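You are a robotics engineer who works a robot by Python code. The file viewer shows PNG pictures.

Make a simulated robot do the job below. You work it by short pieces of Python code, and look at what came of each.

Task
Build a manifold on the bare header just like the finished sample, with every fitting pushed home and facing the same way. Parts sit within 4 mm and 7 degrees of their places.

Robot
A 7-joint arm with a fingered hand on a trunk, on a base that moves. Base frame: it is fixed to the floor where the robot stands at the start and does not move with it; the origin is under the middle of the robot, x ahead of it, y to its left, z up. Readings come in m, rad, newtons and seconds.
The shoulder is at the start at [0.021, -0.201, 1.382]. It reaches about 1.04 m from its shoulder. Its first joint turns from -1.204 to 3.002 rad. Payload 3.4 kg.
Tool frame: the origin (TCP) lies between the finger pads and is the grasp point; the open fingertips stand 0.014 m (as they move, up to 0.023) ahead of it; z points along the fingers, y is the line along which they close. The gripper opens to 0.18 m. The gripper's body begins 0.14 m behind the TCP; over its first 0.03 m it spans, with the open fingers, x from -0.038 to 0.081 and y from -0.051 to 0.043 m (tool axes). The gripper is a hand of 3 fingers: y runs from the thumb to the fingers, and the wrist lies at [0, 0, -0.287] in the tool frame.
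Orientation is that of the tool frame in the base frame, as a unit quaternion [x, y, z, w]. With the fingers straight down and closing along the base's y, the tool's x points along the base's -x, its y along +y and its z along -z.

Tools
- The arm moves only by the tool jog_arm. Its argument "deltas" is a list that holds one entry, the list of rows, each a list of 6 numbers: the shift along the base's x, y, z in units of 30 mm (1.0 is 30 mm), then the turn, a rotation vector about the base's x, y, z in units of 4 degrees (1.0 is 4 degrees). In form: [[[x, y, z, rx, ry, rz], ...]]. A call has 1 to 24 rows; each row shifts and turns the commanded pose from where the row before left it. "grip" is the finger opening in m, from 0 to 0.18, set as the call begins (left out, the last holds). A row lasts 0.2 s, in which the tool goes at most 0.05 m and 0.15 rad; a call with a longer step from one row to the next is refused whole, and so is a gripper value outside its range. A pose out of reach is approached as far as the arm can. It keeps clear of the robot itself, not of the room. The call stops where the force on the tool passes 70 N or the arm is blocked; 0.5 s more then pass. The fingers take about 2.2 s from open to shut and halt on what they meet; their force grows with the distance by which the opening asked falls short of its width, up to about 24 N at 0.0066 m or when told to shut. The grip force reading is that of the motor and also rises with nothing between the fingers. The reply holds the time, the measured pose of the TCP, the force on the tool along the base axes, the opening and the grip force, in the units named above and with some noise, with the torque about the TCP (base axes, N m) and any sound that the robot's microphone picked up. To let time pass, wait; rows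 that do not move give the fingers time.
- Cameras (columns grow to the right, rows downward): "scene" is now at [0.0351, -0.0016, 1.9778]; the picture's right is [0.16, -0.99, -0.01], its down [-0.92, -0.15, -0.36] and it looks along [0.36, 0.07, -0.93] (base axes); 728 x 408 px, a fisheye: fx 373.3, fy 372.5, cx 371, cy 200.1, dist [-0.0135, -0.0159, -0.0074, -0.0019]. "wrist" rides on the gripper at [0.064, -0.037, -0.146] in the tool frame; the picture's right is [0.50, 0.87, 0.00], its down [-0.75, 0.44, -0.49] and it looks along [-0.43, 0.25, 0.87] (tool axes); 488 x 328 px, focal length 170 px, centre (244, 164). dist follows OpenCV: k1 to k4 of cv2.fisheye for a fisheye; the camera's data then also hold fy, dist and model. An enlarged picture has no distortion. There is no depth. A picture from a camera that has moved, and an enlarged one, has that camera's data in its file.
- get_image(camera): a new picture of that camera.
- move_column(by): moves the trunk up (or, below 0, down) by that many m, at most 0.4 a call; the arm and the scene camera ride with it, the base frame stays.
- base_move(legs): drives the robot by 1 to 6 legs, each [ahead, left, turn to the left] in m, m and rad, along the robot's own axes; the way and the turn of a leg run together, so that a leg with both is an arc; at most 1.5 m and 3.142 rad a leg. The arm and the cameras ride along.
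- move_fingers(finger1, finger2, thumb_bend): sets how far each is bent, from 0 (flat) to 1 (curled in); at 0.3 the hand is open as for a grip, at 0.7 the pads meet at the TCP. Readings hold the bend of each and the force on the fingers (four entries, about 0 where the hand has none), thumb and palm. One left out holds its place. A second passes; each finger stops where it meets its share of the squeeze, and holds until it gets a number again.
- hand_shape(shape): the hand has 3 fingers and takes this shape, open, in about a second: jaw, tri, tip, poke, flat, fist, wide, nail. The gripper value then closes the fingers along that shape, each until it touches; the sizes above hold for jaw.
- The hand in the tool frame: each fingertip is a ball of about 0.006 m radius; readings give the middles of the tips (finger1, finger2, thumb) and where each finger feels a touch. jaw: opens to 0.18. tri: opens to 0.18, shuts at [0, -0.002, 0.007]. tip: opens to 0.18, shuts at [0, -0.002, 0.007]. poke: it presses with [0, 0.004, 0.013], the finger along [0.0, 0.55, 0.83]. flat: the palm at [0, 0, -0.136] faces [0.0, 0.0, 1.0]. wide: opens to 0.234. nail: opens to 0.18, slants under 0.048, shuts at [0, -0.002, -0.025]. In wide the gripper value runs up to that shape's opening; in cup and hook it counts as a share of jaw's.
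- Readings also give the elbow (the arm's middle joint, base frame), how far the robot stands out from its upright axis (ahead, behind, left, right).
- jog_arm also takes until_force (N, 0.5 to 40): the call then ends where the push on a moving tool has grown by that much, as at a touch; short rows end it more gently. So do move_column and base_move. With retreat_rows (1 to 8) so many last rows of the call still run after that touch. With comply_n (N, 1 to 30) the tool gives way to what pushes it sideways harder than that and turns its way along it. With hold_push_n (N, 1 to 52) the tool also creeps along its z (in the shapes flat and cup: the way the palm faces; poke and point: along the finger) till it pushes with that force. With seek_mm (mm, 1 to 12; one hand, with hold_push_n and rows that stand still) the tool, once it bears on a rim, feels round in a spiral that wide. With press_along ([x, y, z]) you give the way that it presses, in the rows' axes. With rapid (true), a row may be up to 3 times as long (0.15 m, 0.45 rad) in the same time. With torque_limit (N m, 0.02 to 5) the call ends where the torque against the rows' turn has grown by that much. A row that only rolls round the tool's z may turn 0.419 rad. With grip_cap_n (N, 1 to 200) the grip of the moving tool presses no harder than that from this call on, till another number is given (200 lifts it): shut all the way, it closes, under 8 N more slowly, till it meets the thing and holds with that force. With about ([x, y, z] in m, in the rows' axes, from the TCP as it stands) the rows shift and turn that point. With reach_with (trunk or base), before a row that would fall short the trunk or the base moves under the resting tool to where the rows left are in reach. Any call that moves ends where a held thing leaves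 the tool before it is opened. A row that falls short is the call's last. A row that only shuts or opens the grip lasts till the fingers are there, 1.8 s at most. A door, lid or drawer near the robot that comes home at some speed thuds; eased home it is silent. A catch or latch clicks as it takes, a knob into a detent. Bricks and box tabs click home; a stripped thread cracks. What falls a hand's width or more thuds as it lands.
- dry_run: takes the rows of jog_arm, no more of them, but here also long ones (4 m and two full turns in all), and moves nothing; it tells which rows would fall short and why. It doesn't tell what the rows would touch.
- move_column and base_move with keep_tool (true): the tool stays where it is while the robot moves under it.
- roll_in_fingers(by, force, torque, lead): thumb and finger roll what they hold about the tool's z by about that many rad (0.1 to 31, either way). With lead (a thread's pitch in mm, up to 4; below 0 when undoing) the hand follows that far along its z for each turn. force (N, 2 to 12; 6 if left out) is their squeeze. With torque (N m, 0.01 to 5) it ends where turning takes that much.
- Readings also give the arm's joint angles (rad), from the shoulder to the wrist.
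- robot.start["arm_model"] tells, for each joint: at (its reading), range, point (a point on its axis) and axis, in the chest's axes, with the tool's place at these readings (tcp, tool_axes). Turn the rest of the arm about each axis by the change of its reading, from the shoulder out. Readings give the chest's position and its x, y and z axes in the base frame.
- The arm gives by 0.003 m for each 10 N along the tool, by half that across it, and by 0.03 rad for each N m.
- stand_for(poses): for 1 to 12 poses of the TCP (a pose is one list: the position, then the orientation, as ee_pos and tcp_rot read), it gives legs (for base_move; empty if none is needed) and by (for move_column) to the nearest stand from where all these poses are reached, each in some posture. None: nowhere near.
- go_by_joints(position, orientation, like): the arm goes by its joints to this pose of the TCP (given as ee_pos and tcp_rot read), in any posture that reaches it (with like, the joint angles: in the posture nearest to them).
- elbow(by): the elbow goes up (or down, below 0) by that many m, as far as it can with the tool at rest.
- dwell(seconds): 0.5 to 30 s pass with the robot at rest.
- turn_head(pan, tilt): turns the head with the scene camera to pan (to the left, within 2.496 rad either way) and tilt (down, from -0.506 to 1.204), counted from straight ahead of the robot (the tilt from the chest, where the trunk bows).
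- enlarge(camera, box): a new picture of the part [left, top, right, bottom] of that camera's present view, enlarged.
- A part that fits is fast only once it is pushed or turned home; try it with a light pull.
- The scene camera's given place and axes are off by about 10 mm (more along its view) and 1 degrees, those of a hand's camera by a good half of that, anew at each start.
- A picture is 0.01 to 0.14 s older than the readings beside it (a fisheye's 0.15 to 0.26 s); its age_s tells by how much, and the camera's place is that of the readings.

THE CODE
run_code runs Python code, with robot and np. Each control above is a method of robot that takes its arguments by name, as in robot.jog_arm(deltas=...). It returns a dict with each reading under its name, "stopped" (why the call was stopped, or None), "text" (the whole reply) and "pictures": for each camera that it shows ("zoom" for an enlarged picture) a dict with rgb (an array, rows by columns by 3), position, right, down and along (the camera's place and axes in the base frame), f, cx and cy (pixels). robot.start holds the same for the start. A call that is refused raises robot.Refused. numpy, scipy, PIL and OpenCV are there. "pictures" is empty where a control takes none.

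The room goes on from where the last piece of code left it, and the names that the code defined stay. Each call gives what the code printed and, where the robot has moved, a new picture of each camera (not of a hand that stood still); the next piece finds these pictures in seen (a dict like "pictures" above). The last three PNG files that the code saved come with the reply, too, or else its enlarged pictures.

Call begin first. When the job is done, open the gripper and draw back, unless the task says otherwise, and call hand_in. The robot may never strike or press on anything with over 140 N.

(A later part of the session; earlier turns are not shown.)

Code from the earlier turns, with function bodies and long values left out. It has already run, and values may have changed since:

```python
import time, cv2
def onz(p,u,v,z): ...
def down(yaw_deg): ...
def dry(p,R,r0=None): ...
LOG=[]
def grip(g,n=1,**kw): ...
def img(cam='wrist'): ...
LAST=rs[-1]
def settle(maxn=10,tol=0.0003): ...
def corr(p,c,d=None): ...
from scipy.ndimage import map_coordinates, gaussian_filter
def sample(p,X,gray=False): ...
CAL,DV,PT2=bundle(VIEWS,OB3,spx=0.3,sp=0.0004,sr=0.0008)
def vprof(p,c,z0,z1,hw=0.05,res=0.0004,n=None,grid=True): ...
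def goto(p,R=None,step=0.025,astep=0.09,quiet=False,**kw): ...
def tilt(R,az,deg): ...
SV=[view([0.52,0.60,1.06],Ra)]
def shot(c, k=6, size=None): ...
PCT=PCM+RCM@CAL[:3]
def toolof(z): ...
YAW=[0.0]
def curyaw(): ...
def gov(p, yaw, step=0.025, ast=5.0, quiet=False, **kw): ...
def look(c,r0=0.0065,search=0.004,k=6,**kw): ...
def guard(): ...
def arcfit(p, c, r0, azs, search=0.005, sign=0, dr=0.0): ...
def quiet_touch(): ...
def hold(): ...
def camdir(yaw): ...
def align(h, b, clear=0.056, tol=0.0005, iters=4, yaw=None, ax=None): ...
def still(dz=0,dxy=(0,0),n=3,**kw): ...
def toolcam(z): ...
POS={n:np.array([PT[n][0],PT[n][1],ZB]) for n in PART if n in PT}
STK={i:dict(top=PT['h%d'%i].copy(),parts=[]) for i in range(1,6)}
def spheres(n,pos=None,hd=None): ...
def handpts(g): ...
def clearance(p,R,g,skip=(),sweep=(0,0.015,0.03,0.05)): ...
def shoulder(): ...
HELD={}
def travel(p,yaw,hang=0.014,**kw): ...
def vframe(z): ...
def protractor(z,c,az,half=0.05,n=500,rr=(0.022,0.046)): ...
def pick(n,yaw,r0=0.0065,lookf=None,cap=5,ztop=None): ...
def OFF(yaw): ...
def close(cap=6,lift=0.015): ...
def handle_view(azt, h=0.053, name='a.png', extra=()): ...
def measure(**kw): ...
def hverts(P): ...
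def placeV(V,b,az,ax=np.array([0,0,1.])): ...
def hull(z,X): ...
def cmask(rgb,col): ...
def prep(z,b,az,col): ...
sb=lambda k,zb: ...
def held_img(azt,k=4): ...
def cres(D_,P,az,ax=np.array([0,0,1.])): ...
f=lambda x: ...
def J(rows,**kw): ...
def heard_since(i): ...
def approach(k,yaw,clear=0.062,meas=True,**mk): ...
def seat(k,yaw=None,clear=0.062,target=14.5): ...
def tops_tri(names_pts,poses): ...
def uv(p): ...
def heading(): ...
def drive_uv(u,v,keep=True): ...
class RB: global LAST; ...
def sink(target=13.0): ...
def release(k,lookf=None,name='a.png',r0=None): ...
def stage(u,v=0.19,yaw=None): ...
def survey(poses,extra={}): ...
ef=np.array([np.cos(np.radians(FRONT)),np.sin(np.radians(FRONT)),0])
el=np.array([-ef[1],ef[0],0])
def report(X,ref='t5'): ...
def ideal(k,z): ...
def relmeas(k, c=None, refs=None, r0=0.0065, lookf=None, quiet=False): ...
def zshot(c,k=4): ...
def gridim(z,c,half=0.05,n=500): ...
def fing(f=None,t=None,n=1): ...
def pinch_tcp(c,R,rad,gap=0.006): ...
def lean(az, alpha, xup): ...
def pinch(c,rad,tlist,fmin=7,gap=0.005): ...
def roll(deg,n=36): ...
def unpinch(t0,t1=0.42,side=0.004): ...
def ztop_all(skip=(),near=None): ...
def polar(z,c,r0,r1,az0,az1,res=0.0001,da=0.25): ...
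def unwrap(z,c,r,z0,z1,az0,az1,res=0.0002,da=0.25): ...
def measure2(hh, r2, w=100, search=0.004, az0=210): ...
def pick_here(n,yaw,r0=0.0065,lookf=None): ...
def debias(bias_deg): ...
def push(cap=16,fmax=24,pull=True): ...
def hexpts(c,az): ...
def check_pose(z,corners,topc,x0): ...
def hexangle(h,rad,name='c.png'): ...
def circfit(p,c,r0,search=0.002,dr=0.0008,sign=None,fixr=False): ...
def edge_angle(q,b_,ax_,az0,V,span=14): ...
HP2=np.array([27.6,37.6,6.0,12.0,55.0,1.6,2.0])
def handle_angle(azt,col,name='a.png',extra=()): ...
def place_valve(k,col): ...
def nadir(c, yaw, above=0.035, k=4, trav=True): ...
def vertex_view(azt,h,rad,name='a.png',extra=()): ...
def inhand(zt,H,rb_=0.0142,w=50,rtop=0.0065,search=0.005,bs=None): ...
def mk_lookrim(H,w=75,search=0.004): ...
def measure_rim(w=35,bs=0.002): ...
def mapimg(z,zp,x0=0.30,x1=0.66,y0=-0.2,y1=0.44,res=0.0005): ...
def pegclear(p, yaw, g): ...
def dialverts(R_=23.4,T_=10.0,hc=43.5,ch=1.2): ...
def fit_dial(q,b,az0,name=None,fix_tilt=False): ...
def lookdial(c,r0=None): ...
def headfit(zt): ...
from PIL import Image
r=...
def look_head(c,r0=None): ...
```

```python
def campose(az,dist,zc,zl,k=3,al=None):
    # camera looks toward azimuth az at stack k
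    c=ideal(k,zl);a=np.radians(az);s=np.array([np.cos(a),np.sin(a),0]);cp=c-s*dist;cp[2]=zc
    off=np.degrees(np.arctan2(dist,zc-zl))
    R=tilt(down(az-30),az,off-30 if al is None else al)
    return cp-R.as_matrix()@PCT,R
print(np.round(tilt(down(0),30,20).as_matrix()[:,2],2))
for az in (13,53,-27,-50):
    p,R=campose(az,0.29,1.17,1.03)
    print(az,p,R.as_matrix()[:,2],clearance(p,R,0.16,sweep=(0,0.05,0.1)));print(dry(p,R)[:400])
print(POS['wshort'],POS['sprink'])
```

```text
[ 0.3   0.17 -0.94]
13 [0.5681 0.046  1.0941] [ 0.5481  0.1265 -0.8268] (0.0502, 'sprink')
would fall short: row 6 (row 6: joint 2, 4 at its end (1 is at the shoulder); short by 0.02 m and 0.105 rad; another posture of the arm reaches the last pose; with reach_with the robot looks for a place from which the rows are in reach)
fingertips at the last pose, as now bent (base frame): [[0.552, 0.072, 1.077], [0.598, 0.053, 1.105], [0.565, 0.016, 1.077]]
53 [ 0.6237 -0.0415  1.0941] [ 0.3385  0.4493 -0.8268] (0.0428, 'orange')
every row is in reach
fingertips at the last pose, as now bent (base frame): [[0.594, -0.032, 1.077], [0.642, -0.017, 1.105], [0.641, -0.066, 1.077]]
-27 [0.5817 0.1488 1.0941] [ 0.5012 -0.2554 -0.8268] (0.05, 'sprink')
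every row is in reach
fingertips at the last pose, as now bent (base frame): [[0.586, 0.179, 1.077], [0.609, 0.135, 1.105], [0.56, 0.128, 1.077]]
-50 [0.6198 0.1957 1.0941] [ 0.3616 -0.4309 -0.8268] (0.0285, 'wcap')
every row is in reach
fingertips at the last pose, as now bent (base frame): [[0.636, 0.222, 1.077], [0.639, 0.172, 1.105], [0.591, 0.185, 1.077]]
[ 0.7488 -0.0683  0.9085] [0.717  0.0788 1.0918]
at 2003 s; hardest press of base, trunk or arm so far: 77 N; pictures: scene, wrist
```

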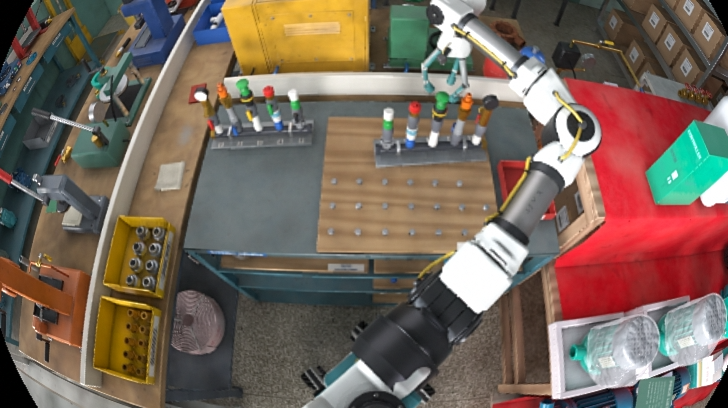

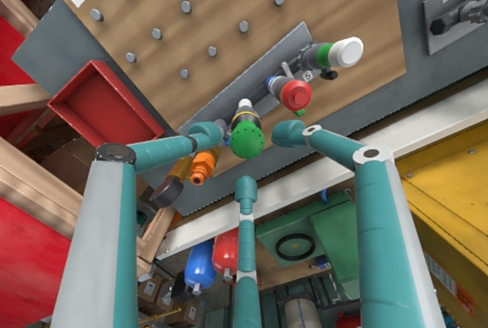

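```python
try:
    B=np.array([uv(np.array(r['robot x, y, heading'])) for r in LOG if isinstance(r,dict) and 'robot x, y, heading' in r]);print(B.min(0),B.max(0))
except Exception as e: print(e,LOG[-1])
stage(-0.16,yaw=-30)
grip(0.18,3)
for az in (13,53,-27):
    p,R=campose(az,0.32,1.17,1.03)
    print(az,p,R.as_matrix()[:,2],clearance(p,R,0.18,sweep=(0,0.05,0.1)));print(dry(p,R)[:300])
```

```text
zero-size array to reduction operation minimum which has no identity ('dwell', {'seconds': 0.5}, {'stopped': None, 'text': 't: 2003.0\nee_pos: [0.7156, 0.078, 1.1706]\ntcp_rot: [0.454, 0.891, 0.001, 0.001]\nwrist_force: [0.0, -0.6, 0.6]\nmean force: [0.03, -0.07, 0.2]\nft_torque: [-0.02, 0.02, -0.01]\nopening: 0.0527\ngripper_force: 0.0\nshape: jaw\nbend: [0.58, 0.58, 0.58]\nfinger forces: [0.0, 0.0, 0.1, 0.1, 0.0, 0.0]\nfingertips: [[0.0278, 0.0166, 0.007], [-0.028, 0.0156, 0.0074], [-0.0004, -0.0328, 0.0075]]\njoint angles: [0.042, 1.859, 0.093, 1.524, 1.848, -1.693, 0.258]\nelbow: [0.4084, -0.1316, 1.4071]\ntrunk travel left (down, up): [-0.404, 0.139]\nrobot x, y, heading: [-0.0737, 0.1819, 0.899]\nstands out: [0.467, 0.29, 0.268, 0.759]\nchest position: [-0.061, 0.1798, 1.2934]\nchest axes: [[0.6179, 0.7861, -0.0162], [-0.7861, 0.618, 0.0068], [0.0154, 0.0086, 0.9998]]\nhead pan, tilt: [-0.749, 1.098]\nhardest press of base, trunk or arm so far: 77 N\nstops so far: 1', 't': 2003.0, 'ee_pos': [0.7156, 0.078, 1.1706], 'tcp_rot': [0.454, 0.891, 0.001, 0.001], 'wrist_force': [0.0, -0.6, 0.6], 'mean force': [0.03, -0.07, 0.2], 'ft_torque': [-0.02, 0.02, -0.01], 'opening': 0.0527, 'gripper_force': 0.0, 'shape': 'jaw', 'bend': [0.58, 0.58, 0.58], 'finger forces': [0.0, 0.0, 0.1, 0.1, 0.0, 0.0], 'fingertips': [[0.0278, 0.0166, 0.007], [-0.028, 0.0156, 0.0074], [-0.0004, -0.0328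, 0.0075]], 'joint angles': [0.042, 1.859, 0.093, 1.524, 1.848, -1.693, 0.258], 'elbow': [0.4084, -0.1316, 1.4071], 'trunk travel left (down, up)': [-0.404, 0.139], 'robot x, y, heading': [-0.0737, 0.1819, 0.899], 'stands out': [0.467, 0.29, 0.268, 0.759], 'chest position': [-0.061, 0.1798, 1.2934], 'chest axes': [[0.6179, 0.7861, -0.0162], [-0.7861, 0.618, 0.0068], [0.0154, 0.0086, 0.9998]], 'head pan, tilt': [-0.749, 1.098], 'hardest press of base, trunk or arm so far': '77 N', 'stops so far': 1})
base uv [-0.1579  0.1874] head 51.8 shoulder uv [-0.0007  0.0607] ee [0.5724, 0.1394, 1.191] elbow [0.3, -0.1111, 1.4503]
13 [0.5415 0.0399 1.0993] [ 0.5778  0.1334 -0.8052] (0.0735, 'sprink')
every row is in reach
fingertips at the last pose, as now bent (base frame): [[0.489, 0.113, 1.063], [0.622, 0.058, 1.15], [0.527, -0.05, 1.063]]
53 [ 0.6073 -0.0633  1.0993] [ 0.3569  0.4736 -0.8052] (0.0583, 'orange')
every row is in reach
fingertips at the last pose, as now bent (base frame): [[0.519, -0.041, 1.063], [0.657, 0.002, 1.15], [0.653, -0.142, 1.064]]
-27 [0.5574 0.1612 1.0993] [ 0.5284 -0.2692 -0.8052] (0.0734, 'sprink')
every row is in reach
fingertips at the last pose, as now bent (base frame): [[0.564, 0.251, 1.063], [0.63, 0.123, 1.15], [0.488, 0.101, 1.064]]
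at 2015 s; hardest press of base, trunk or arm so far: 77 N; pictures: scene, wrist
```

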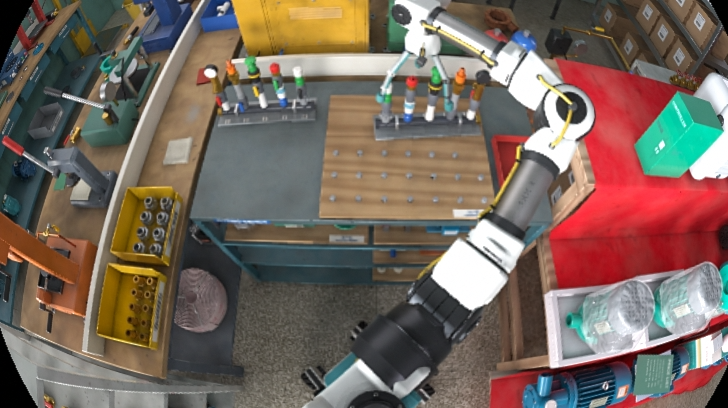

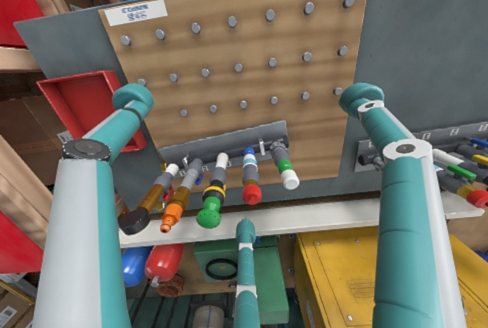

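```python
def snapset(k3=2.2):
    w=corr(img(),CAL);o={'w':w}
    for k in range(1,6):
        o[k]=[shot(ideal(k,z),3.5) for z in (0.955,1.085)]
    return o
def prof(o,k,z0=0.88,z1=1.165,hw=0.04,res=0.0003,grid=False):
    a=vprof(o[k][0],ideal(k,0),z0,z1,hw,res,grid=grid);b=vprof(o[k][1],ideal(k,0),z0,z1,hw,res,grid=grid)
    m=int((z1-1.02)/res);a[:m]=b[:m];return a
def strip(o,name,line=True,**kw):
    ims=[]
    for k in (5,4,3,2,1):
        a=prof(o,k,grid=True,**kw)
        if line: a[::3,a.shape[1]//2]=(255,0,255)
        ims.append(a)
    Image.fromarray(np.hstack(ims)).save(name)
p,R=campose(13.3,0.32,1.17,1.03)
goto([p[0],p[1],1.19],R,step=0.02,quiet=True);goto(p,R,step=0.02);settle();guard()
VA=snapset();strip(VA,'a.png')
```

```text
t 2019.9 pos [0.5433 0.0396 1.1009] z [ 0.5785  0.1358 -0.8043] yaw -11.6 F [-0.2, 0.6, 0.1] open 0.1801 gf 0.1 stop None
at 2021 s; hardest press of base, trunk or arm so far: 77 N; pictures: scene, wrist, a.png
```

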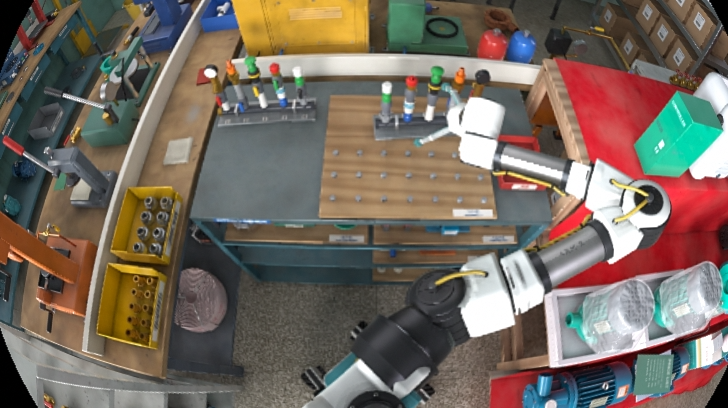

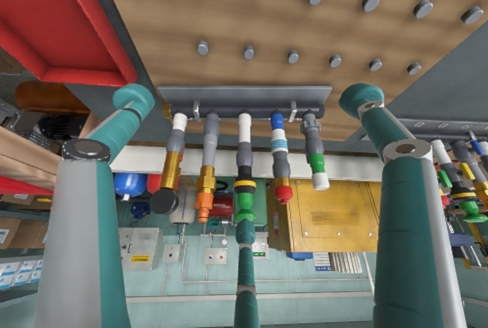

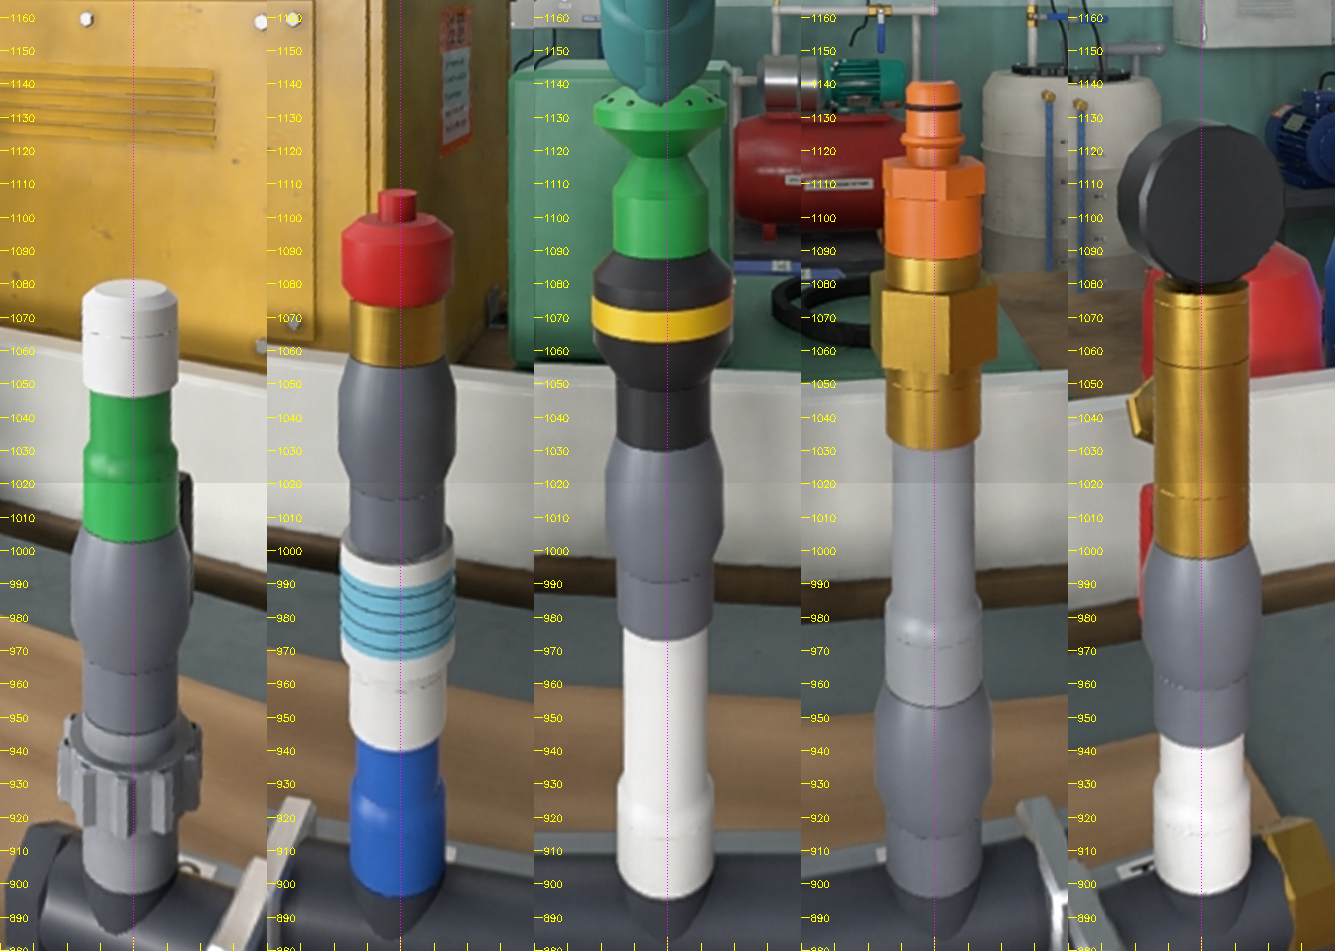

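```python
print(LAST['elbow'],LAST['joint angles'],LAST['chest position'],LAST['hardest press of base, trunk or arm so far'])
BANDS={1:[(0.906,0.922,.0142),(0.95,0.962,.0142),(1.005,1.02,.0142),(1.062,1.076,.0142)],
2:[(0.906,0.918,.0142),(0.96,0.98,.0142),(1.036,1.05,.0142),(1.094,1.108,.0142),(1.126,1.137,.008)],
3:[(0.906,0.922,.0142),(0.982,0.994,.0142),(1.036,1.05,.0142),(1.094,1.107,.0142)],
4:[(0.906,0.922,.0142),(0.95,0.962,.0142),(1.005,1.018,.0142),(1.06,1.074,.0142),(1.08,1.094,.0168)],
5:[(0.906,0.92,.0142),(0.954,0.966,.0142),(1.008,1.024,.0142),(1.053,1.07,.0142)]}
def axisfit(o,k,verbose=True):
    out=[];res=0.0001;hw=0.028
    for z0,z1,r0 in BANDS[k]:
        p=o[k][0 if z1<1.025 else 1]
        im=vprof(p,ideal(k,0),z0,z1,hw,res,grid=False).astype(float)
        g=np.gradient(gaussian_filter(np.log(im+10),(3,2,0)),axis=1);e=np.sqrt(np.sqrt((g**2).sum(2))).mean(0)
        xs=np.arange(len(e))*res-hw;best=(-1,)
        for r in np.arange(r0-0.0006,r0+0.00061,0.0001):
            s=np.arange(-0.007,0.007,0.00005);v=np.interp(s-r,xs,e)*np.interp(s+r,xs,e);i=v.argmax()
            if v[i]>best[0]: best=(v[i],s[i],r)
        out.append(((z0+z1)/2,best[1]*1000,best[2]*1000))
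    n=ideal(k,0)[:2]-o['w']['position'][:2];n/=np.linalg.norm(n);e=np.array([n[1],-n[0]])
    out=np.array(out)
    if verbose: print(k,'view az %.0f'%np.degrees(np.arctan2(n[1],n[0])),'base %.1f'%out[0,1],'rel',np.round(out[1:,1]-out[0,1],1),'r',np.round(out[:,2],1))
    return e,out
for k in range(1,6): axisfit(VA,k)
```

```text
[0.1439, -0.2706, 1.4244] [0.974, 2.217, -1.253, 2.398, 1.023, -0.869, 0.197] [-0.1741, 0.1651, 1.2999] 77 N
1 view az -12 base 0.1 rel [-0.7 -0.4 -0.4] r [14.6 13.9 14.4 14.4]
2 view az -0 base -0.3 rel [-0.1 -0.1 -0.3 -0.1] r [14.4 14.5 14.2 14.6  8.2]
3 view az 13 base -1.1 rel [ 0.3 -0.2 -1. ] r [14.2 14.7 13.9 14.3]
4 view az 26 base -1.0 rel [ 0.1 -0.2  0.2  0.2] r [14.3 14.6 14.1 14.3 16.9]
5 view az 38 base -1.0 rel [-0.2  0.5 -0.1] r [14.3 14.3 14.5 14.4]
at 2021 s; hardest press of base, trunk or arm so far: 77 N; pictures: none, as the robot has not moved
```

```python
def orbit(az0,az1,dist=0.33,zc=1.17,zl=1.03):
    n=max(1,int(abs(az1-az0)/12))
    for a in np.linspace(az0,az1,n+1)[1:]:
        p,R=campose(a,dist,zc,zl);c=clearance(p,R,0.18,sweep=(0,));assert c[0]>0.03,c
        t=dry(p,R);assert t.startswith('every row'),t
        r=goto(p,R,step=0.02,quiet=True);assert not r['stopped'];guard()
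    settle();print(az1,LAST['ee_pos'],'elbow',LAST['elbow'],c)
orbit(13.3,-37)
VB=snapset();strip(VB,'a.png')
for k in range(1,6): axisfit(VB,k)
```

```text
-37 [0.5671, 0.1925, 1.1015] elbow [0.3572, -0.0601, 1.2811] (0.0727, 'relief')
1 view az -49 base 0.9 rel [ 0.2 -0.4 -0.8] r [14.8 14.1 14.1 14.3]
2 view az -44 base 0.8 rel [-0.4 -0.4 -0.6 -0.5] r [14.4 14.6 14.1 14.7  8.3]
3 view az -37 base 0.4 rel [-0.3 -0.7 -1.3] r [14.8 14.7 14.  14.4]
4 view az -27 base -0.0 rel [-0.3 -0.5 -1.4 -1.4] r [14.4 14.6 14.7 14.4 17.1]
5 view az -13 base 3.2 rel [-4.2 -4.8 -5.2] r [13.7 14.5 14.7 14.5]
at 2027 s; hardest press of base, trunk or arm so far: 77 N; pictures: scene, wrist, a.png
```

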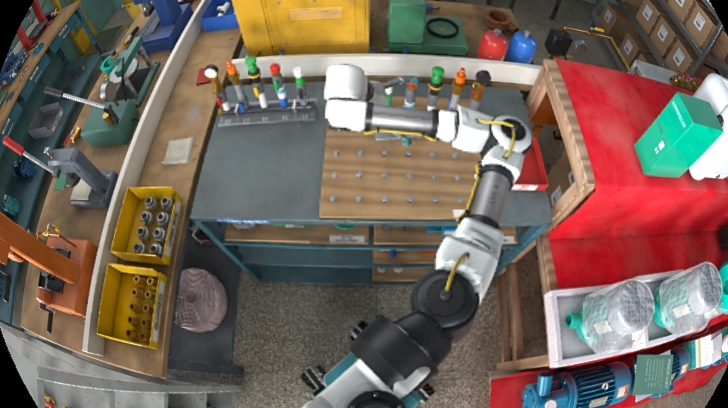

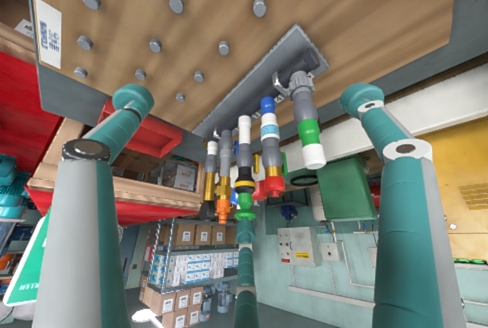

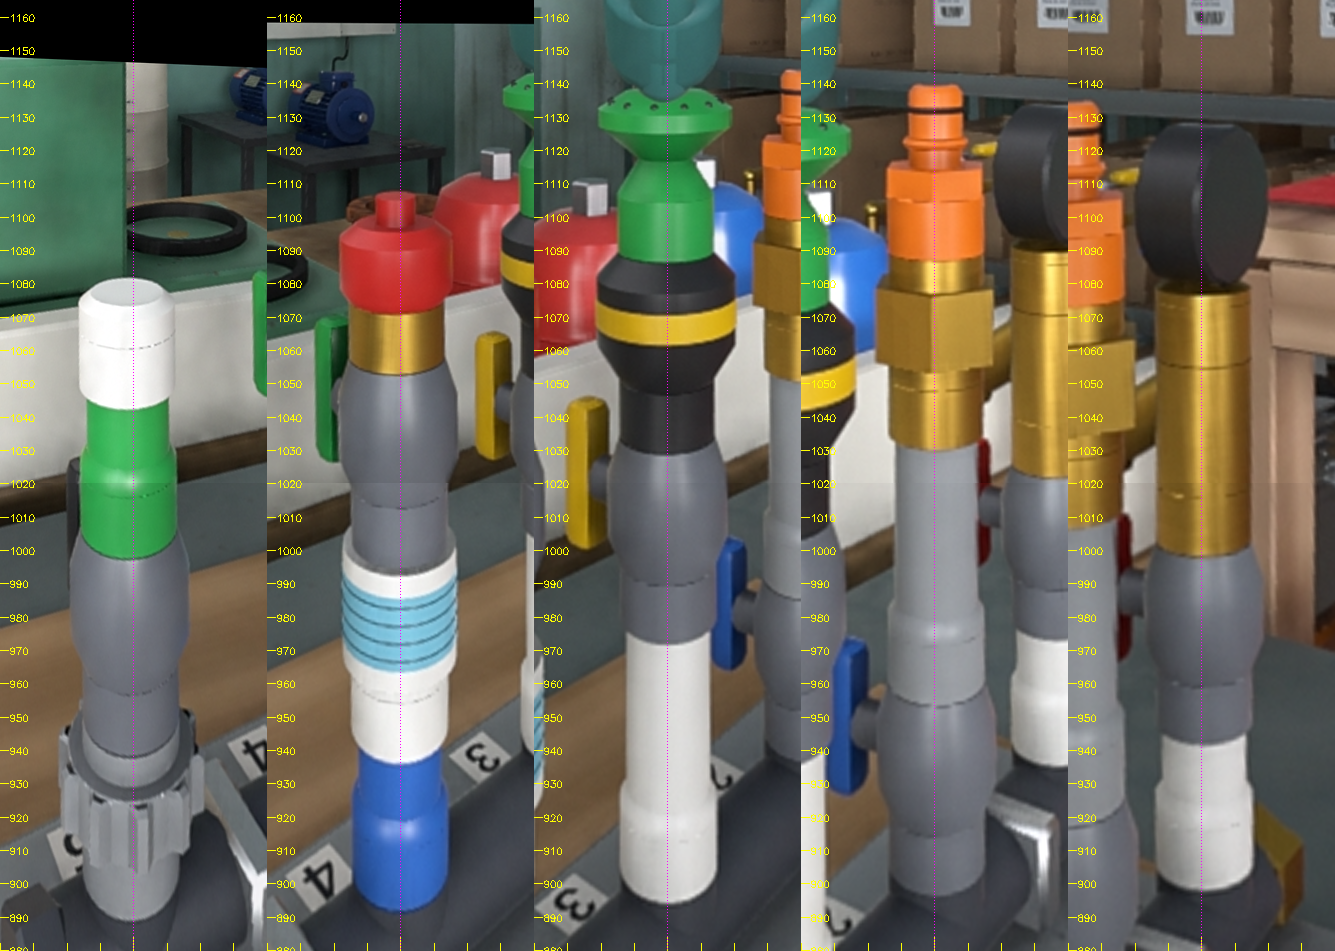

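```python
BANDS[5][0]=(0.900,0.908,.0142)
axisfit(VB,5);axisfit(VA,5)
orbit(-37,13.3)
VA2=snapset()
for k in range(1,6): axisfit(VA2,k)
orbit(13.3,40)
print(LAST['joint angles'])
```

```text
5 view az -13 base -0.8 rel [-0.2 -0.8 -1.2] r [14.5 14.5 14.7 14.5]
5 view az 38 base -1.0 rel [-0.2  0.5 -0.1] r [14.1 14.3 14.5 14.4]
13.3 [0.5316, 0.0366, 1.1025] elbow [0.1391, -0.2945, 1.3416] (0.0836, 'sprink')
1 view az -11 base 2.3 rel [-0.7 -0.6 -1.2] r [14.6 13.9 14.4 14.8]
2 view az 1 base 1.7 rel [-0.2 -0.3 -0.5 -0.5] r [14.5 14.6 14.2 14.8  8.2]
3 view az 13 base 0.4 rel [ 0.2 -0.3 -1.1] r [14.1 14.8 14.1 14.5]
4 view az 26 base -0.0 rel [ 0.2 -0.1  0.2  0.3] r [14.4 14.7 14.2 14.5 17. ]
5 view az 37 base -0.4 rel [-0.2  0.4  0. ] r [14.3 14.4 14.5 14.5]
40 [0.5703, -0.0419, 1.099] elbow [0.1014, -0.3078, 1.3435] (0.0809, 'orange')
[1.424, 2.276, -1.428, 2.089, 1.644, -0.894, -1.018]
at 2036 s; hardest press of base, trunk or arm so far: 77 N; pictures: scene, wrist, 3045_zoom.png, 3047_zoom.png, 3049_zoom.png
```

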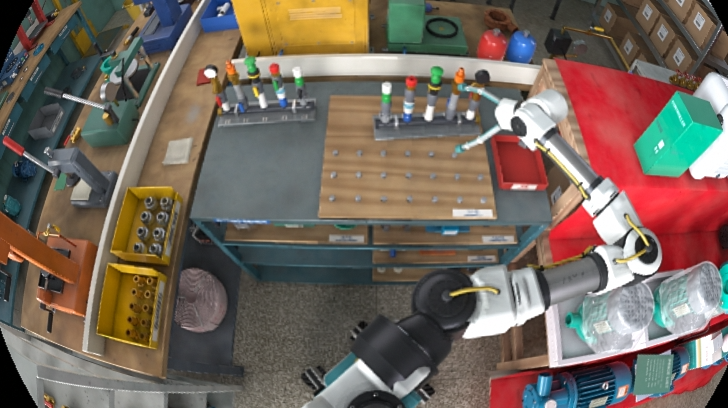

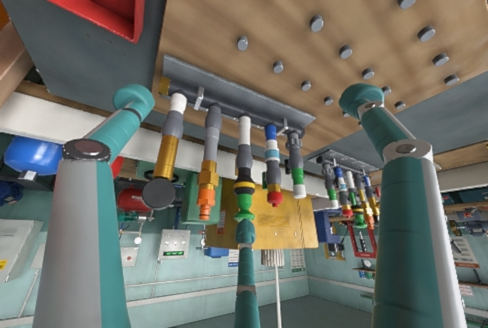

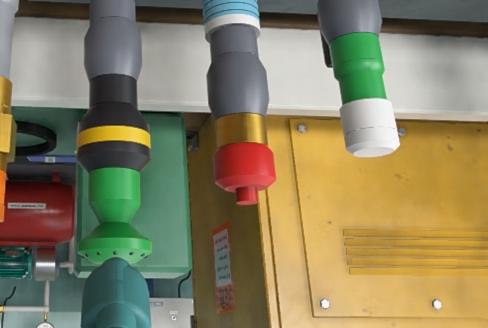

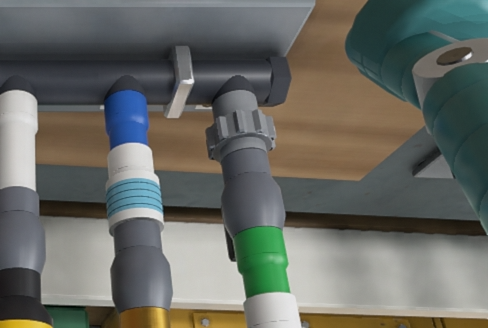

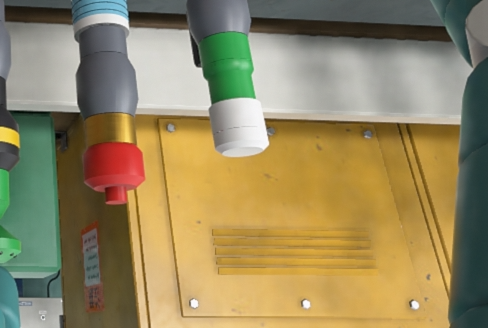

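```python
VC=snapset();strip(VC,'a.png')
def solve(Vs):
    for k in range(1,6):
        F=[axisfit(o,k,False) for o in Vs];A=np.array([f[0] for f in F]);Bm=np.array([f[1][1:,1]-f[1][0,1] for f in F])
        X,*_=np.linalg.lstsq(A,Bm,rcond=None);res=A@X-Bm
        print(k,'front',np.round(ef[:2]@X,1),'along',np.round(el[:2]@X,1),'res %.2f'%np.abs(res).max())
for k in range(1,6): axisfit(VC,k)
solve([VA,VA2,VB,VC])
```

```text
1 view az 13 base 0.6 rel [0.  0.1 0.1] r [14.7 14.5 14.3 14.8]
2 view az 27 base -0.4 rel [-0.1  0.2 -0.1 -0.1] r [14.4 14.4 14.3 14.5  8. ]
3 view az 40 base -1.3 rel [ 0.5  0.4 -0.2] r [14.4 14.7 14.6 14.5]
4 view az 50 base -1.7 rel [0.2 0.  0.6 0.9] r [14.3 14.6 14.3 14.3 16.5]
5 view az 58 base -1.9 rel [0.  0.3 1.1] r [14.3 14.3 14.3 14.5]
1 front [-0.1  0.6  1. ] along [0.5 0.1 0.2] res 0.61
2 front [0.3 0.5 0.6 0.5] along [0.1 0.  0.3 0.2] res 0.21
3 front [0.6 0.9 1. ] along [-0.3  0.2  0.9] res 0.17
4 front [0.4 0.4 1.7 1.9] along [-0.   0.3  0.3  0.2] res 0.18
5 front [0.1 1.1 1.7] along [0.2 0.2 0.6] res 0.32
at 2036 s; hardest press of base, trunk or arm so far: 77 N; pictures: a.png
```

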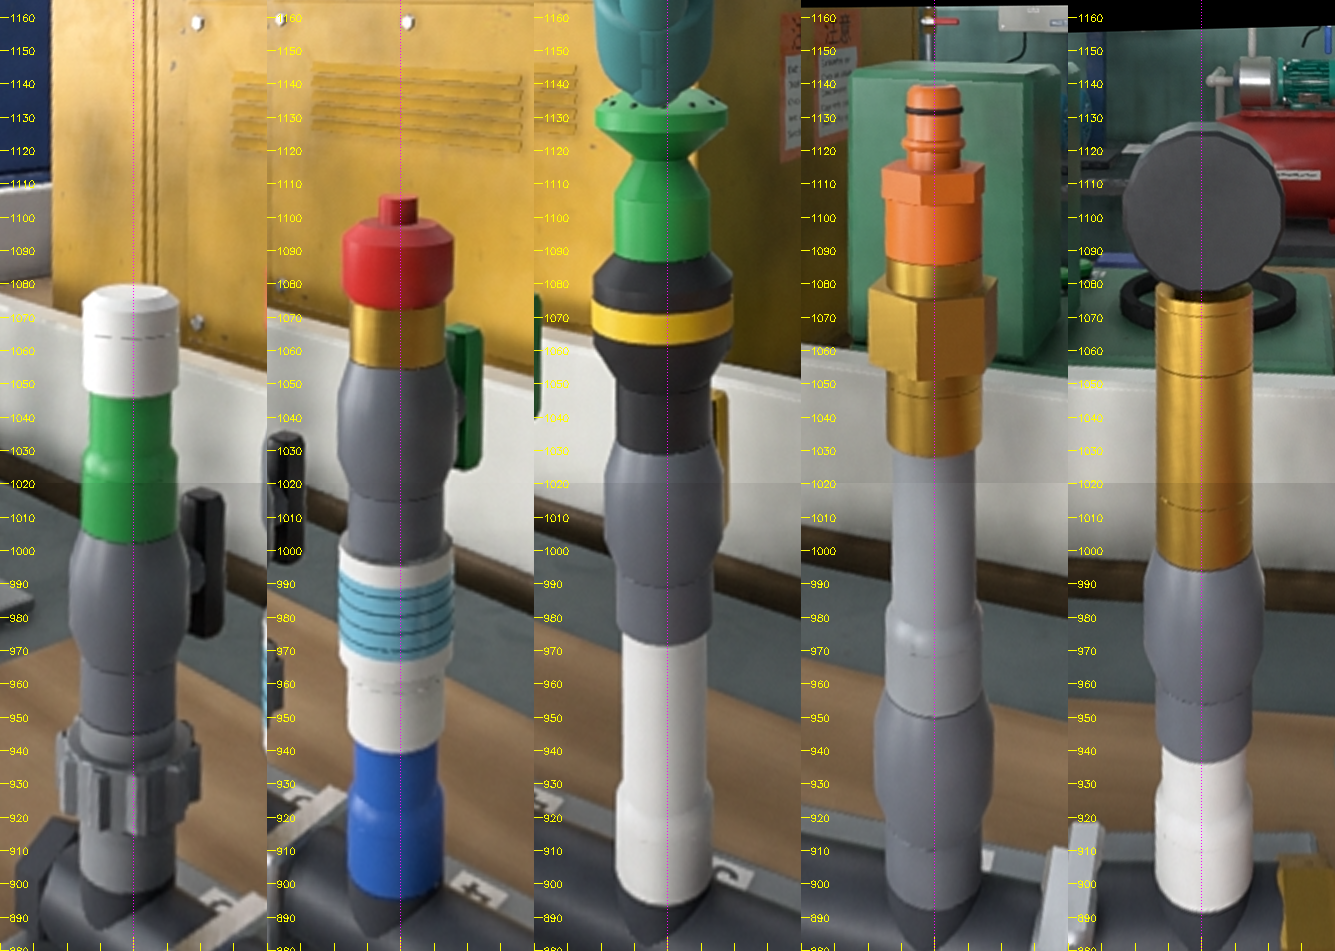

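```python
orbit(40,-10)
p0=np.array(LAST['ee_pos'])
goto([p0[0]-0.0,p0[1],1.2],down(-40),step=0.02,quiet=True);YAW[0]=-40;grip(0.14,3)
print(curyaw(),LAST['elbow'],LAST['joint angles'])
stage(-0.045,yaw=-60)
print(HP2)
for k in (5,3,1):
    for y in (-150,):
        c=ideal(k,0)+ef*0.13;off=down(y).as_matrix()@PCT;p=np.array([c[0]-off[0],c[1]-off[1],1.19]);print(k,y,p,dry(p,down(y))[:250])
```

```text
-10 [0.5327, 0.1117, 1.1009] elbow [0.2651, -0.2072, 1.3153] (0.0836, 'sprink')
-39.98488500083007 [0.2621, -0.1434, 1.4832] [0.148, 2.066, -0.066, 1.768, 2.053, -1.55, 0.173]
base uv [-0.0455  0.1904] head 51.8 shoulder uv [0.1108 0.0627] ee [0.5692, 0.1418, 1.1898] elbow [0.3379, -0.142, 1.5145]
[27.6 37.6  6.  12.  55.   1.6  2. ]
5 -150 [0.7739 0.1903 1.19  ] every row is in reach
fingertips at the last pose, as now bent (base frame): [[0.85, 0.191, 1.184], [0.735, 0.126, 1.184], [0.736, 0.257, 1.183]]
3 -150 [0.808  0.0457 1.19  ] every row is in reach
fingertips at the last pose, as now bent (base frame): [[0.884, 0.047, 1.184], [0.77, -0.019, 1.184], [0.77, 0.113, 1.183]]
1 -150 [ 0.8421 -0.0989  1.19  ] would fall short: row 6 (row 6: the arm is stretched; short by 0.03 m and 0.122 rad; no clear posture reaches the last pose from here; it does with the base 0.0 m ahead and -0.1 to the left; it does with the tool turned by [0.262, -0.454, 0.0] rad ab
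at 2058 s; hardest press of base, trunk or arm so far: 77 N; pictures: scene, wrist
```

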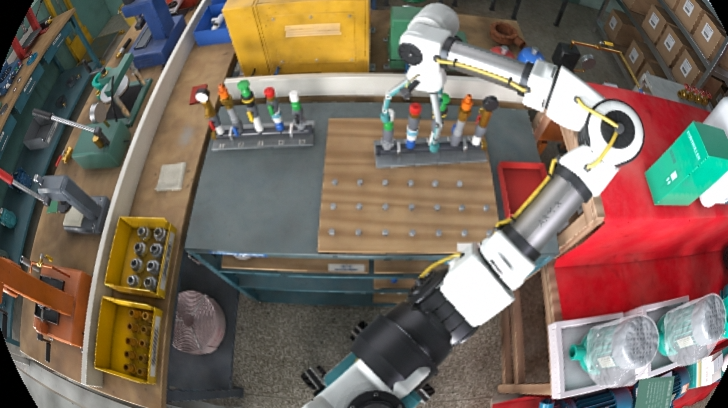

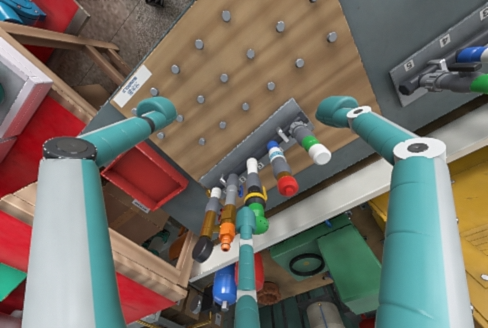

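```python
w=corr(img(),CAL)
try:
    print(onz(w,(330,193),0.857),onz(w,(400,148),0.857))
except Exception as e: print(e)
```

```text
onz() missing 1 required positional argument: 'z'
at 2058 s; hardest press of base, trunk or arm so far: 77 N; pictures: none, as the robot has not moved
```

```python
print(onz(w,330,193,0.857),onz(w,400,150,0.857))
# yellow cabinet: bolts seen in two side views
def wpt(o,k,x,y,z1=1.165,hw=0.04,res=0.0003):
    c=ideal(k,0);n=c[:2]-o['w']['position'][:2];n/=np.linalg.norm(n);e=np.array([n[1],-n[0],0]);return c+e*(x*res-hw)+[0,0,z1-y*res]
a=wpt(VA,5,261,22);b=wpt(VC,4,407-267,22)
oa,ob=VA['w']['position'],VC['w']['position']
A=np.stack([a-oa,-(b-ob)],1);t=np.linalg.lstsq(A,ob-oa,rcond=None)[0];print(oa+t[0]*(a-oa),ob+t[1]*(b-ob))
```

```text
[0.9827 0.2451 0.857 ] [0.9254 0.4756 0.857 ]
[0.7726 0.2348 1.1558] [0.7725 0.2348 1.1553]
at 2058 s; hardest press of base, trunk or arm so far: 77 N; pictures: none, as the robot has not moved
```

```python
VF={}
def front(k,y=-150,d=0.13,z=1.19):
    c=ideal(k,0)+ef*d;off=down(y).as_matrix()@PCT;p=np.array([c[0]-off[0],c[1]-off[1],z])
    t=dry(p,down(y));assert t.startswith('every row'),t
    gov(p,y,quiet=True);settle();guard()
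def frontshots(k):
    n=[n for n in STK[k]['parts'] if n.endswith('valve')][0];c=ideal(k,POS[n][2]+0.035)+ef*0.015
    VF[k]=dict(n=n,z=shot(c,6),all=shot(ideal(k,1.02),3),w=corr(img(),CAL))
for k in (5,4,3):
    front(k);frontshots(k)
Image.fromarray(np.vstack([np.hstack([VF[k]['z']['rgb'],VF[k]['all']['rgb']]) for k in (5,4,3)])).save('a.png')
```

```text
at 2068 s; hardest press of base, trunk or arm so far: 77 N; pictures: scene, wrist, a.png
```

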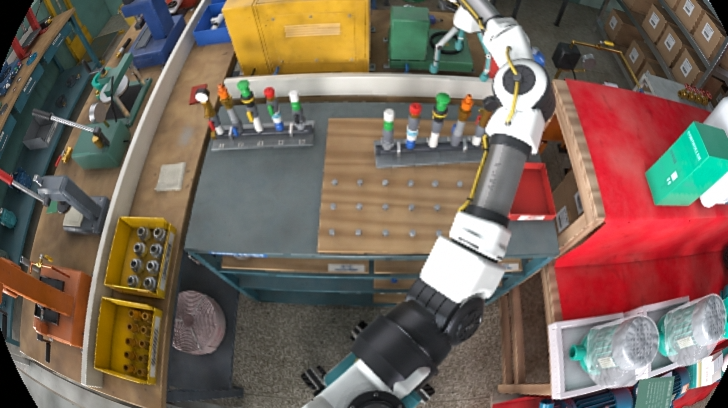

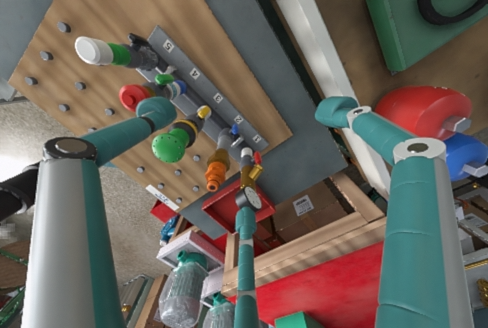

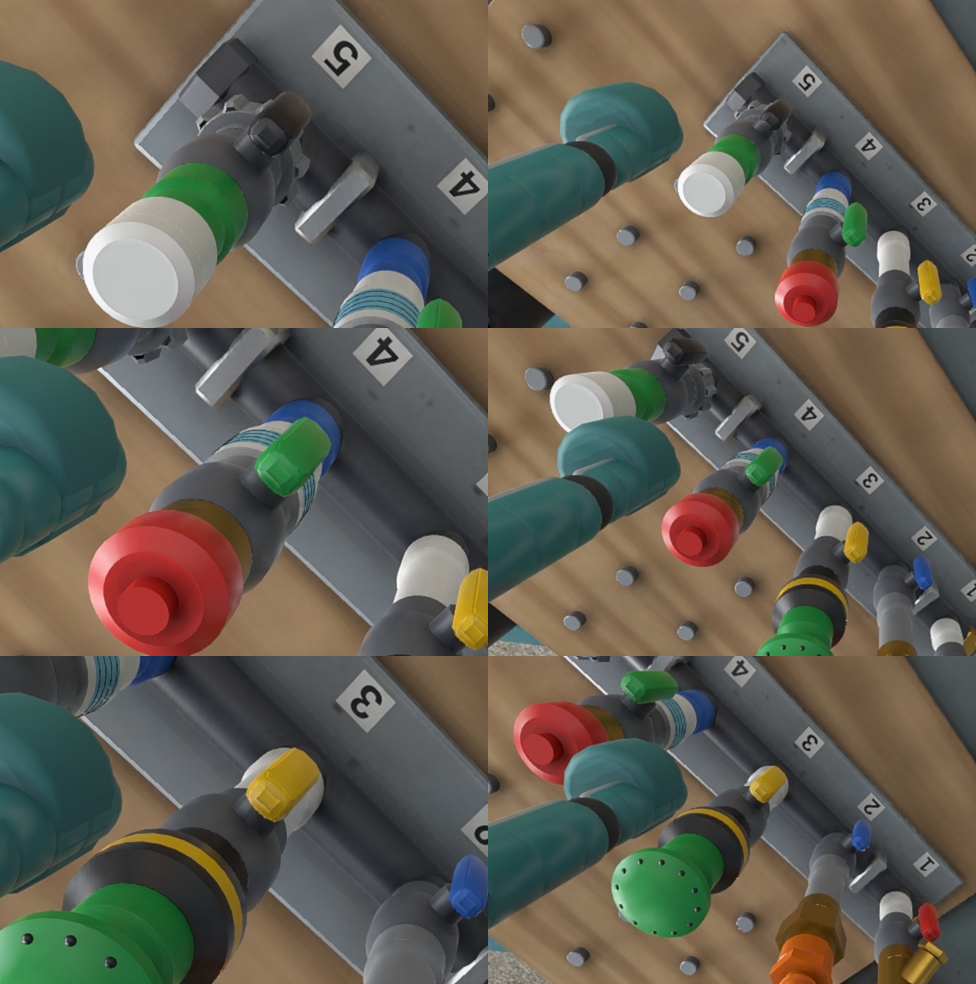

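```python
front(2,d=0.115);frontshots(2)
for y,d in ((-150,0.11),(-160,0.11),(-150,0.09),(-160,0.09),(-160,0.075)):
    try:
        front(1,y,d,1.185);print('used',y,d);break
    except AssertionError as e: print(y,d,str(e)[:120])
frontshots(1)
def rectF(k,r,z0,z1,key='z',hw=0.028,res=0.00015,VV=None):
    c=ideal(k,0)+ef*r
    return vprof((VV or VF)[k][key],c,z0,z1,hw,res,n=-ef[:2],grid=False)
ims=[]
for k in (1,2,3,4,5):
    zb=POS[VF[k]['n']][2];c=ideal(k,zb+0.055)
    cam=VF[k]['z']['position'];print(k,'camera along-offset mm',(cam-c)@el*1000)
    ims.append(protractor(VF[k]['z'],c,13.27,half=0.055,n=440,rr=(0.022,0.05)))
Image.fromarray(np.vstack([np.hstack(ims[:3]),np.hstack(ims[3:]+[cv2.resize(VF[1]['all']['rgb'],(440,440))])])).save('a.png')
```

```text
-150 0.11 would fall short: row 6 (row 6: the arm is stretched; short by 0.008 m and 0.0 rad; the last pose is in reach with the t
used -160 0.11
1 camera along-offset mm 0.2916051583527879
2 camera along-offset mm -0.07894520033162669
3 camera along-offset mm -2.981235555829816
4 camera along-offset mm 0.36262539685705647
5 camera along-offset mm 1.352286661656683
at 2074 s; hardest press of base, trunk or arm so far: 77 N; pictures: scene, wrist, a.png
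```

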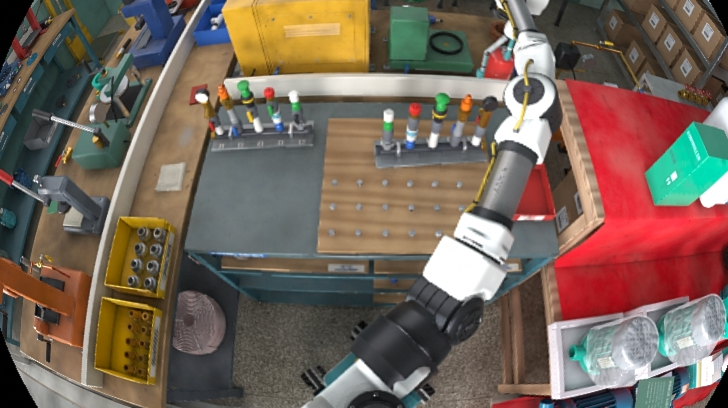

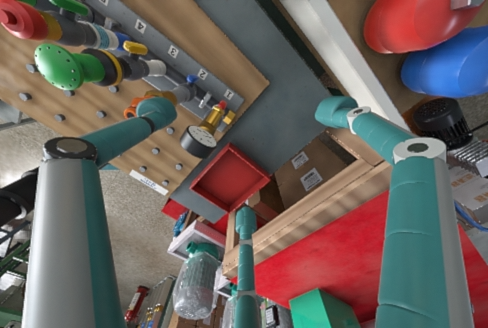

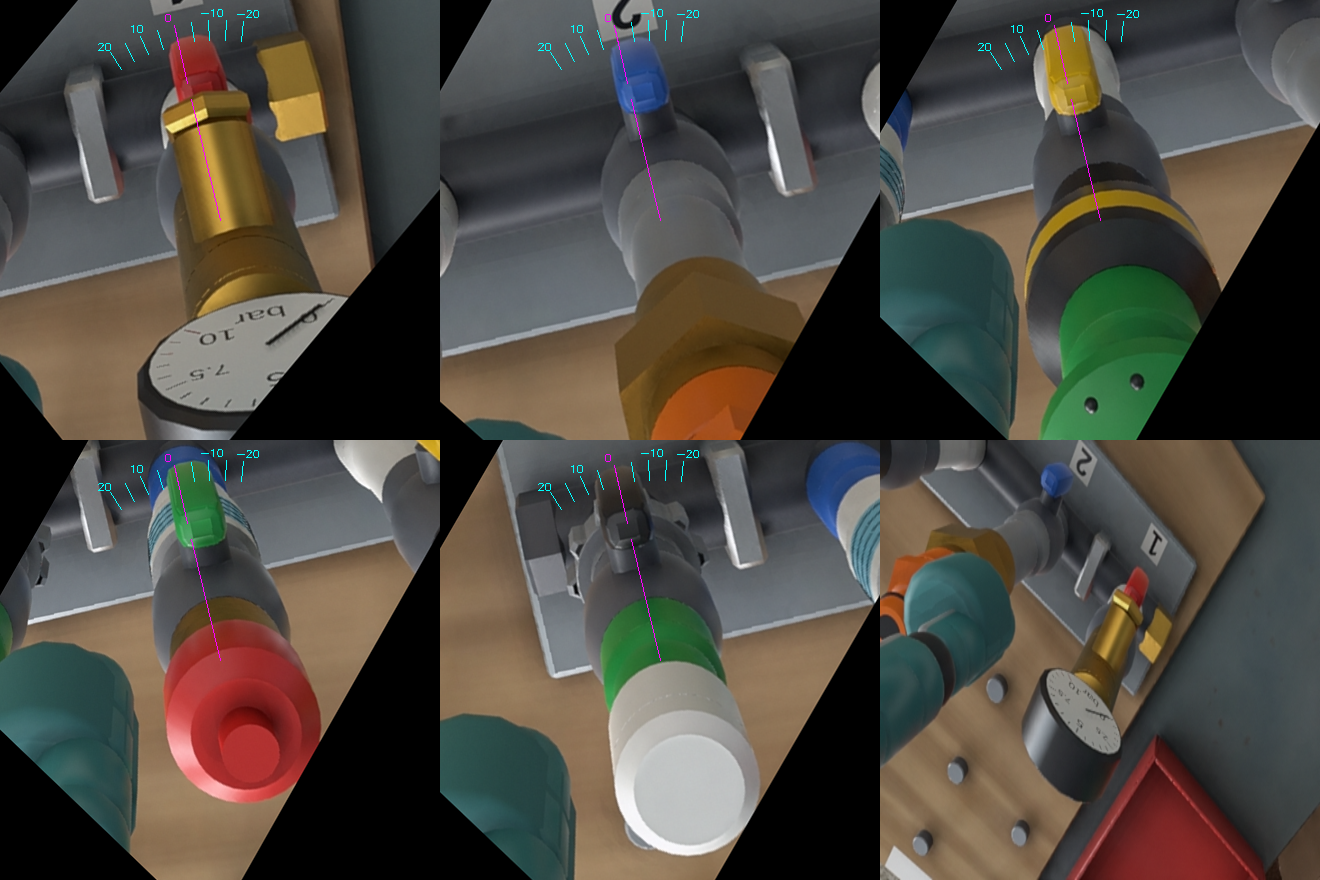

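```python
def plan(p,c,f0,f1,hw=0.03,res=0.0001):
    f=np.arange(f1,f0,-res);a=np.arange(hw,-hw,-res)
    return np.ascontiguousarray(sample(p,c+f[:,None,None]*ef+a[None,:,None]*el))
def symm(im,r0,dr,hw=0.03,res=0.0001,span=0.006):
    g=np.gradient(gaussian_filter(np.log(im.astype(float)+10),(2,1.5,0)),axis=1);e=np.sqrt(np.sqrt((g**2).sum(2))).mean(0)
    xs=np.arange(len(e))*res-hw;best=(-1,)
    for r in np.arange(r0-dr,r0+dr+1e-6,0.0001):
        s=np.arange(-span,span,0.00005);v=np.interp(s-r,xs,e)*np.interp(s+r,xs,e);i=v.argmax()
        if v[i]>best[0]: best=(v[i],s[i],r)
    return -best[1],best[2]
ims=[]
for k in (1,2,3,4,5):
    zb=POS[VF[k]['n']][2];p=VF[k]['z']
    sb,rb_=symm(plan(p,ideal(k,zb+0.036),-0.004,0.004),0.0178,0.0005)
    sh,rh=symm(plan(p,ideal(k,zb+0.036),0.029,0.039),0.006,0.0005)
    print(k,VF[k]['n'],'body %.2f (r %.1f) handle %.2f (r %.1f) angle %.1f'%(sb*1000,rb_*1000,sh*1000,rh*1000,np.degrees((sh-sb)/0.0326)))
    im=plan(p,ideal(k,zb+0.036),-0.02,0.055)
    for s,r,y0,y1 in ((sb,rb_,510,590),(sh,rh,160,260)):
        for x in (s-r,s+r): im[y0:y1:3,int(round((0.03-x)/0.0001))]=(255,0,255)
    ims.append(cv2.resize(im,(300,375),interpolation=cv2.INTER_AREA))
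Image.fromarray(np.hstack(ims)).save('a.png')
```

```text
1 rvalve body -2.80 (r 18.0) handle -3.10 (r 6.5) angle -0.5
2 bvalve body -3.80 (r 17.8) handle -3.10 (r 6.4) angle 1.2
3 yvalve body -1.80 (r 17.9) handle -1.60 (r 6.2) angle 0.4
4 gvalve body -2.20 (r 18.0) handle -3.30 (r 6.4) angle -1.9
5 kvalve body 0.00 (r 17.8) handle 0.20 (r 6.5) angle 0.4
at 2074 s; hardest press of base, trunk or arm so far: 77 N; pictures: a.png
```

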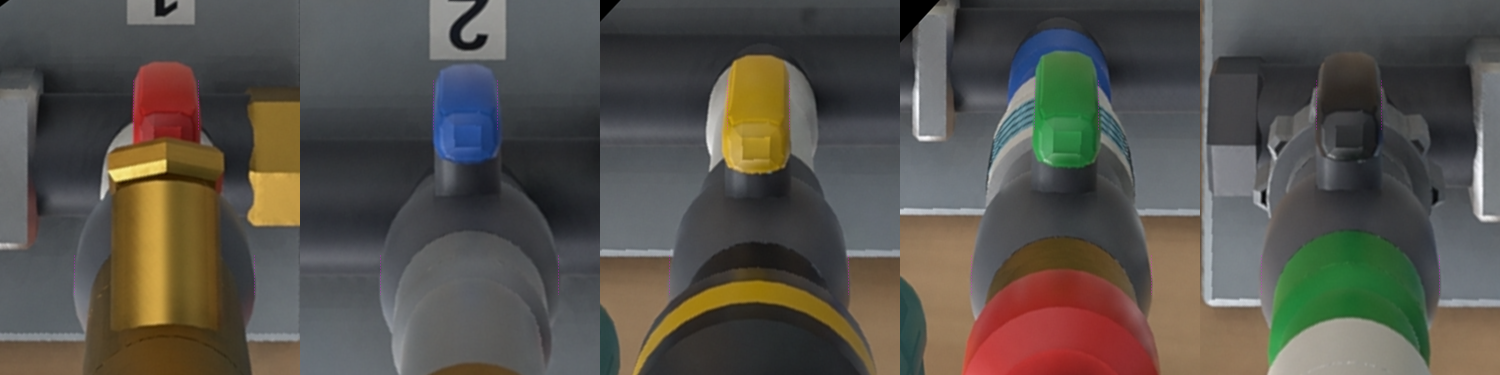

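```python
gov([0.72,-0.03,1.19],-100,quiet=True)
zg=nadir(ideal(1,1.127),-100,above=0.06,k=4,trav=False)
zo=nadir(ideal(2,1.141),-100,above=0.046,k=5,trav=False)
a=plan(zg,ideal(1,1.105),-0.035,0.05,hw=0.04,res=0.00015);b=plan(zo,ideal(2,1.112),-0.035,0.05,hw=0.04,res=0.00015)
Image.fromarray(np.hstack([a,b])).save('a.png')
print([type(s) for s in SV],[list(s)[:12] for s in SV])
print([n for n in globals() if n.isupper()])
```

```text
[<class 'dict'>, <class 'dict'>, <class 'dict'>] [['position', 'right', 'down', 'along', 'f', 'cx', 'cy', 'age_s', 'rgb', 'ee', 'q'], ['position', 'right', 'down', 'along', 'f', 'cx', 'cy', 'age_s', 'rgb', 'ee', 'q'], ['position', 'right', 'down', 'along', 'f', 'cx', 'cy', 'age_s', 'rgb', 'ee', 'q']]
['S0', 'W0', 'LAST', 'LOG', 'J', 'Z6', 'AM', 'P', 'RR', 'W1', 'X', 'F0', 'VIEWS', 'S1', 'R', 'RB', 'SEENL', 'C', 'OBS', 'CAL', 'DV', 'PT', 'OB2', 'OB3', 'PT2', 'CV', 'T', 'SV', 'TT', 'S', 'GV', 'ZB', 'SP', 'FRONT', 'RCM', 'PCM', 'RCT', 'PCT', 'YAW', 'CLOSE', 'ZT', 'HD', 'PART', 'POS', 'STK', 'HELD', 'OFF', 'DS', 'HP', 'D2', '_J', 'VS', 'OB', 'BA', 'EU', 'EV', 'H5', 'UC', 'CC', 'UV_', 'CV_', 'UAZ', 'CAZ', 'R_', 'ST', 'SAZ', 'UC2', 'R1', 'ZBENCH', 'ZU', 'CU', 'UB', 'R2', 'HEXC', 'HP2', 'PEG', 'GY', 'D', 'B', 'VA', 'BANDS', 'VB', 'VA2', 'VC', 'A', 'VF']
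at 2082 s; hardest press of base, trunk or arm so far: 77 N; pictures: scene, wrist, a.png
```

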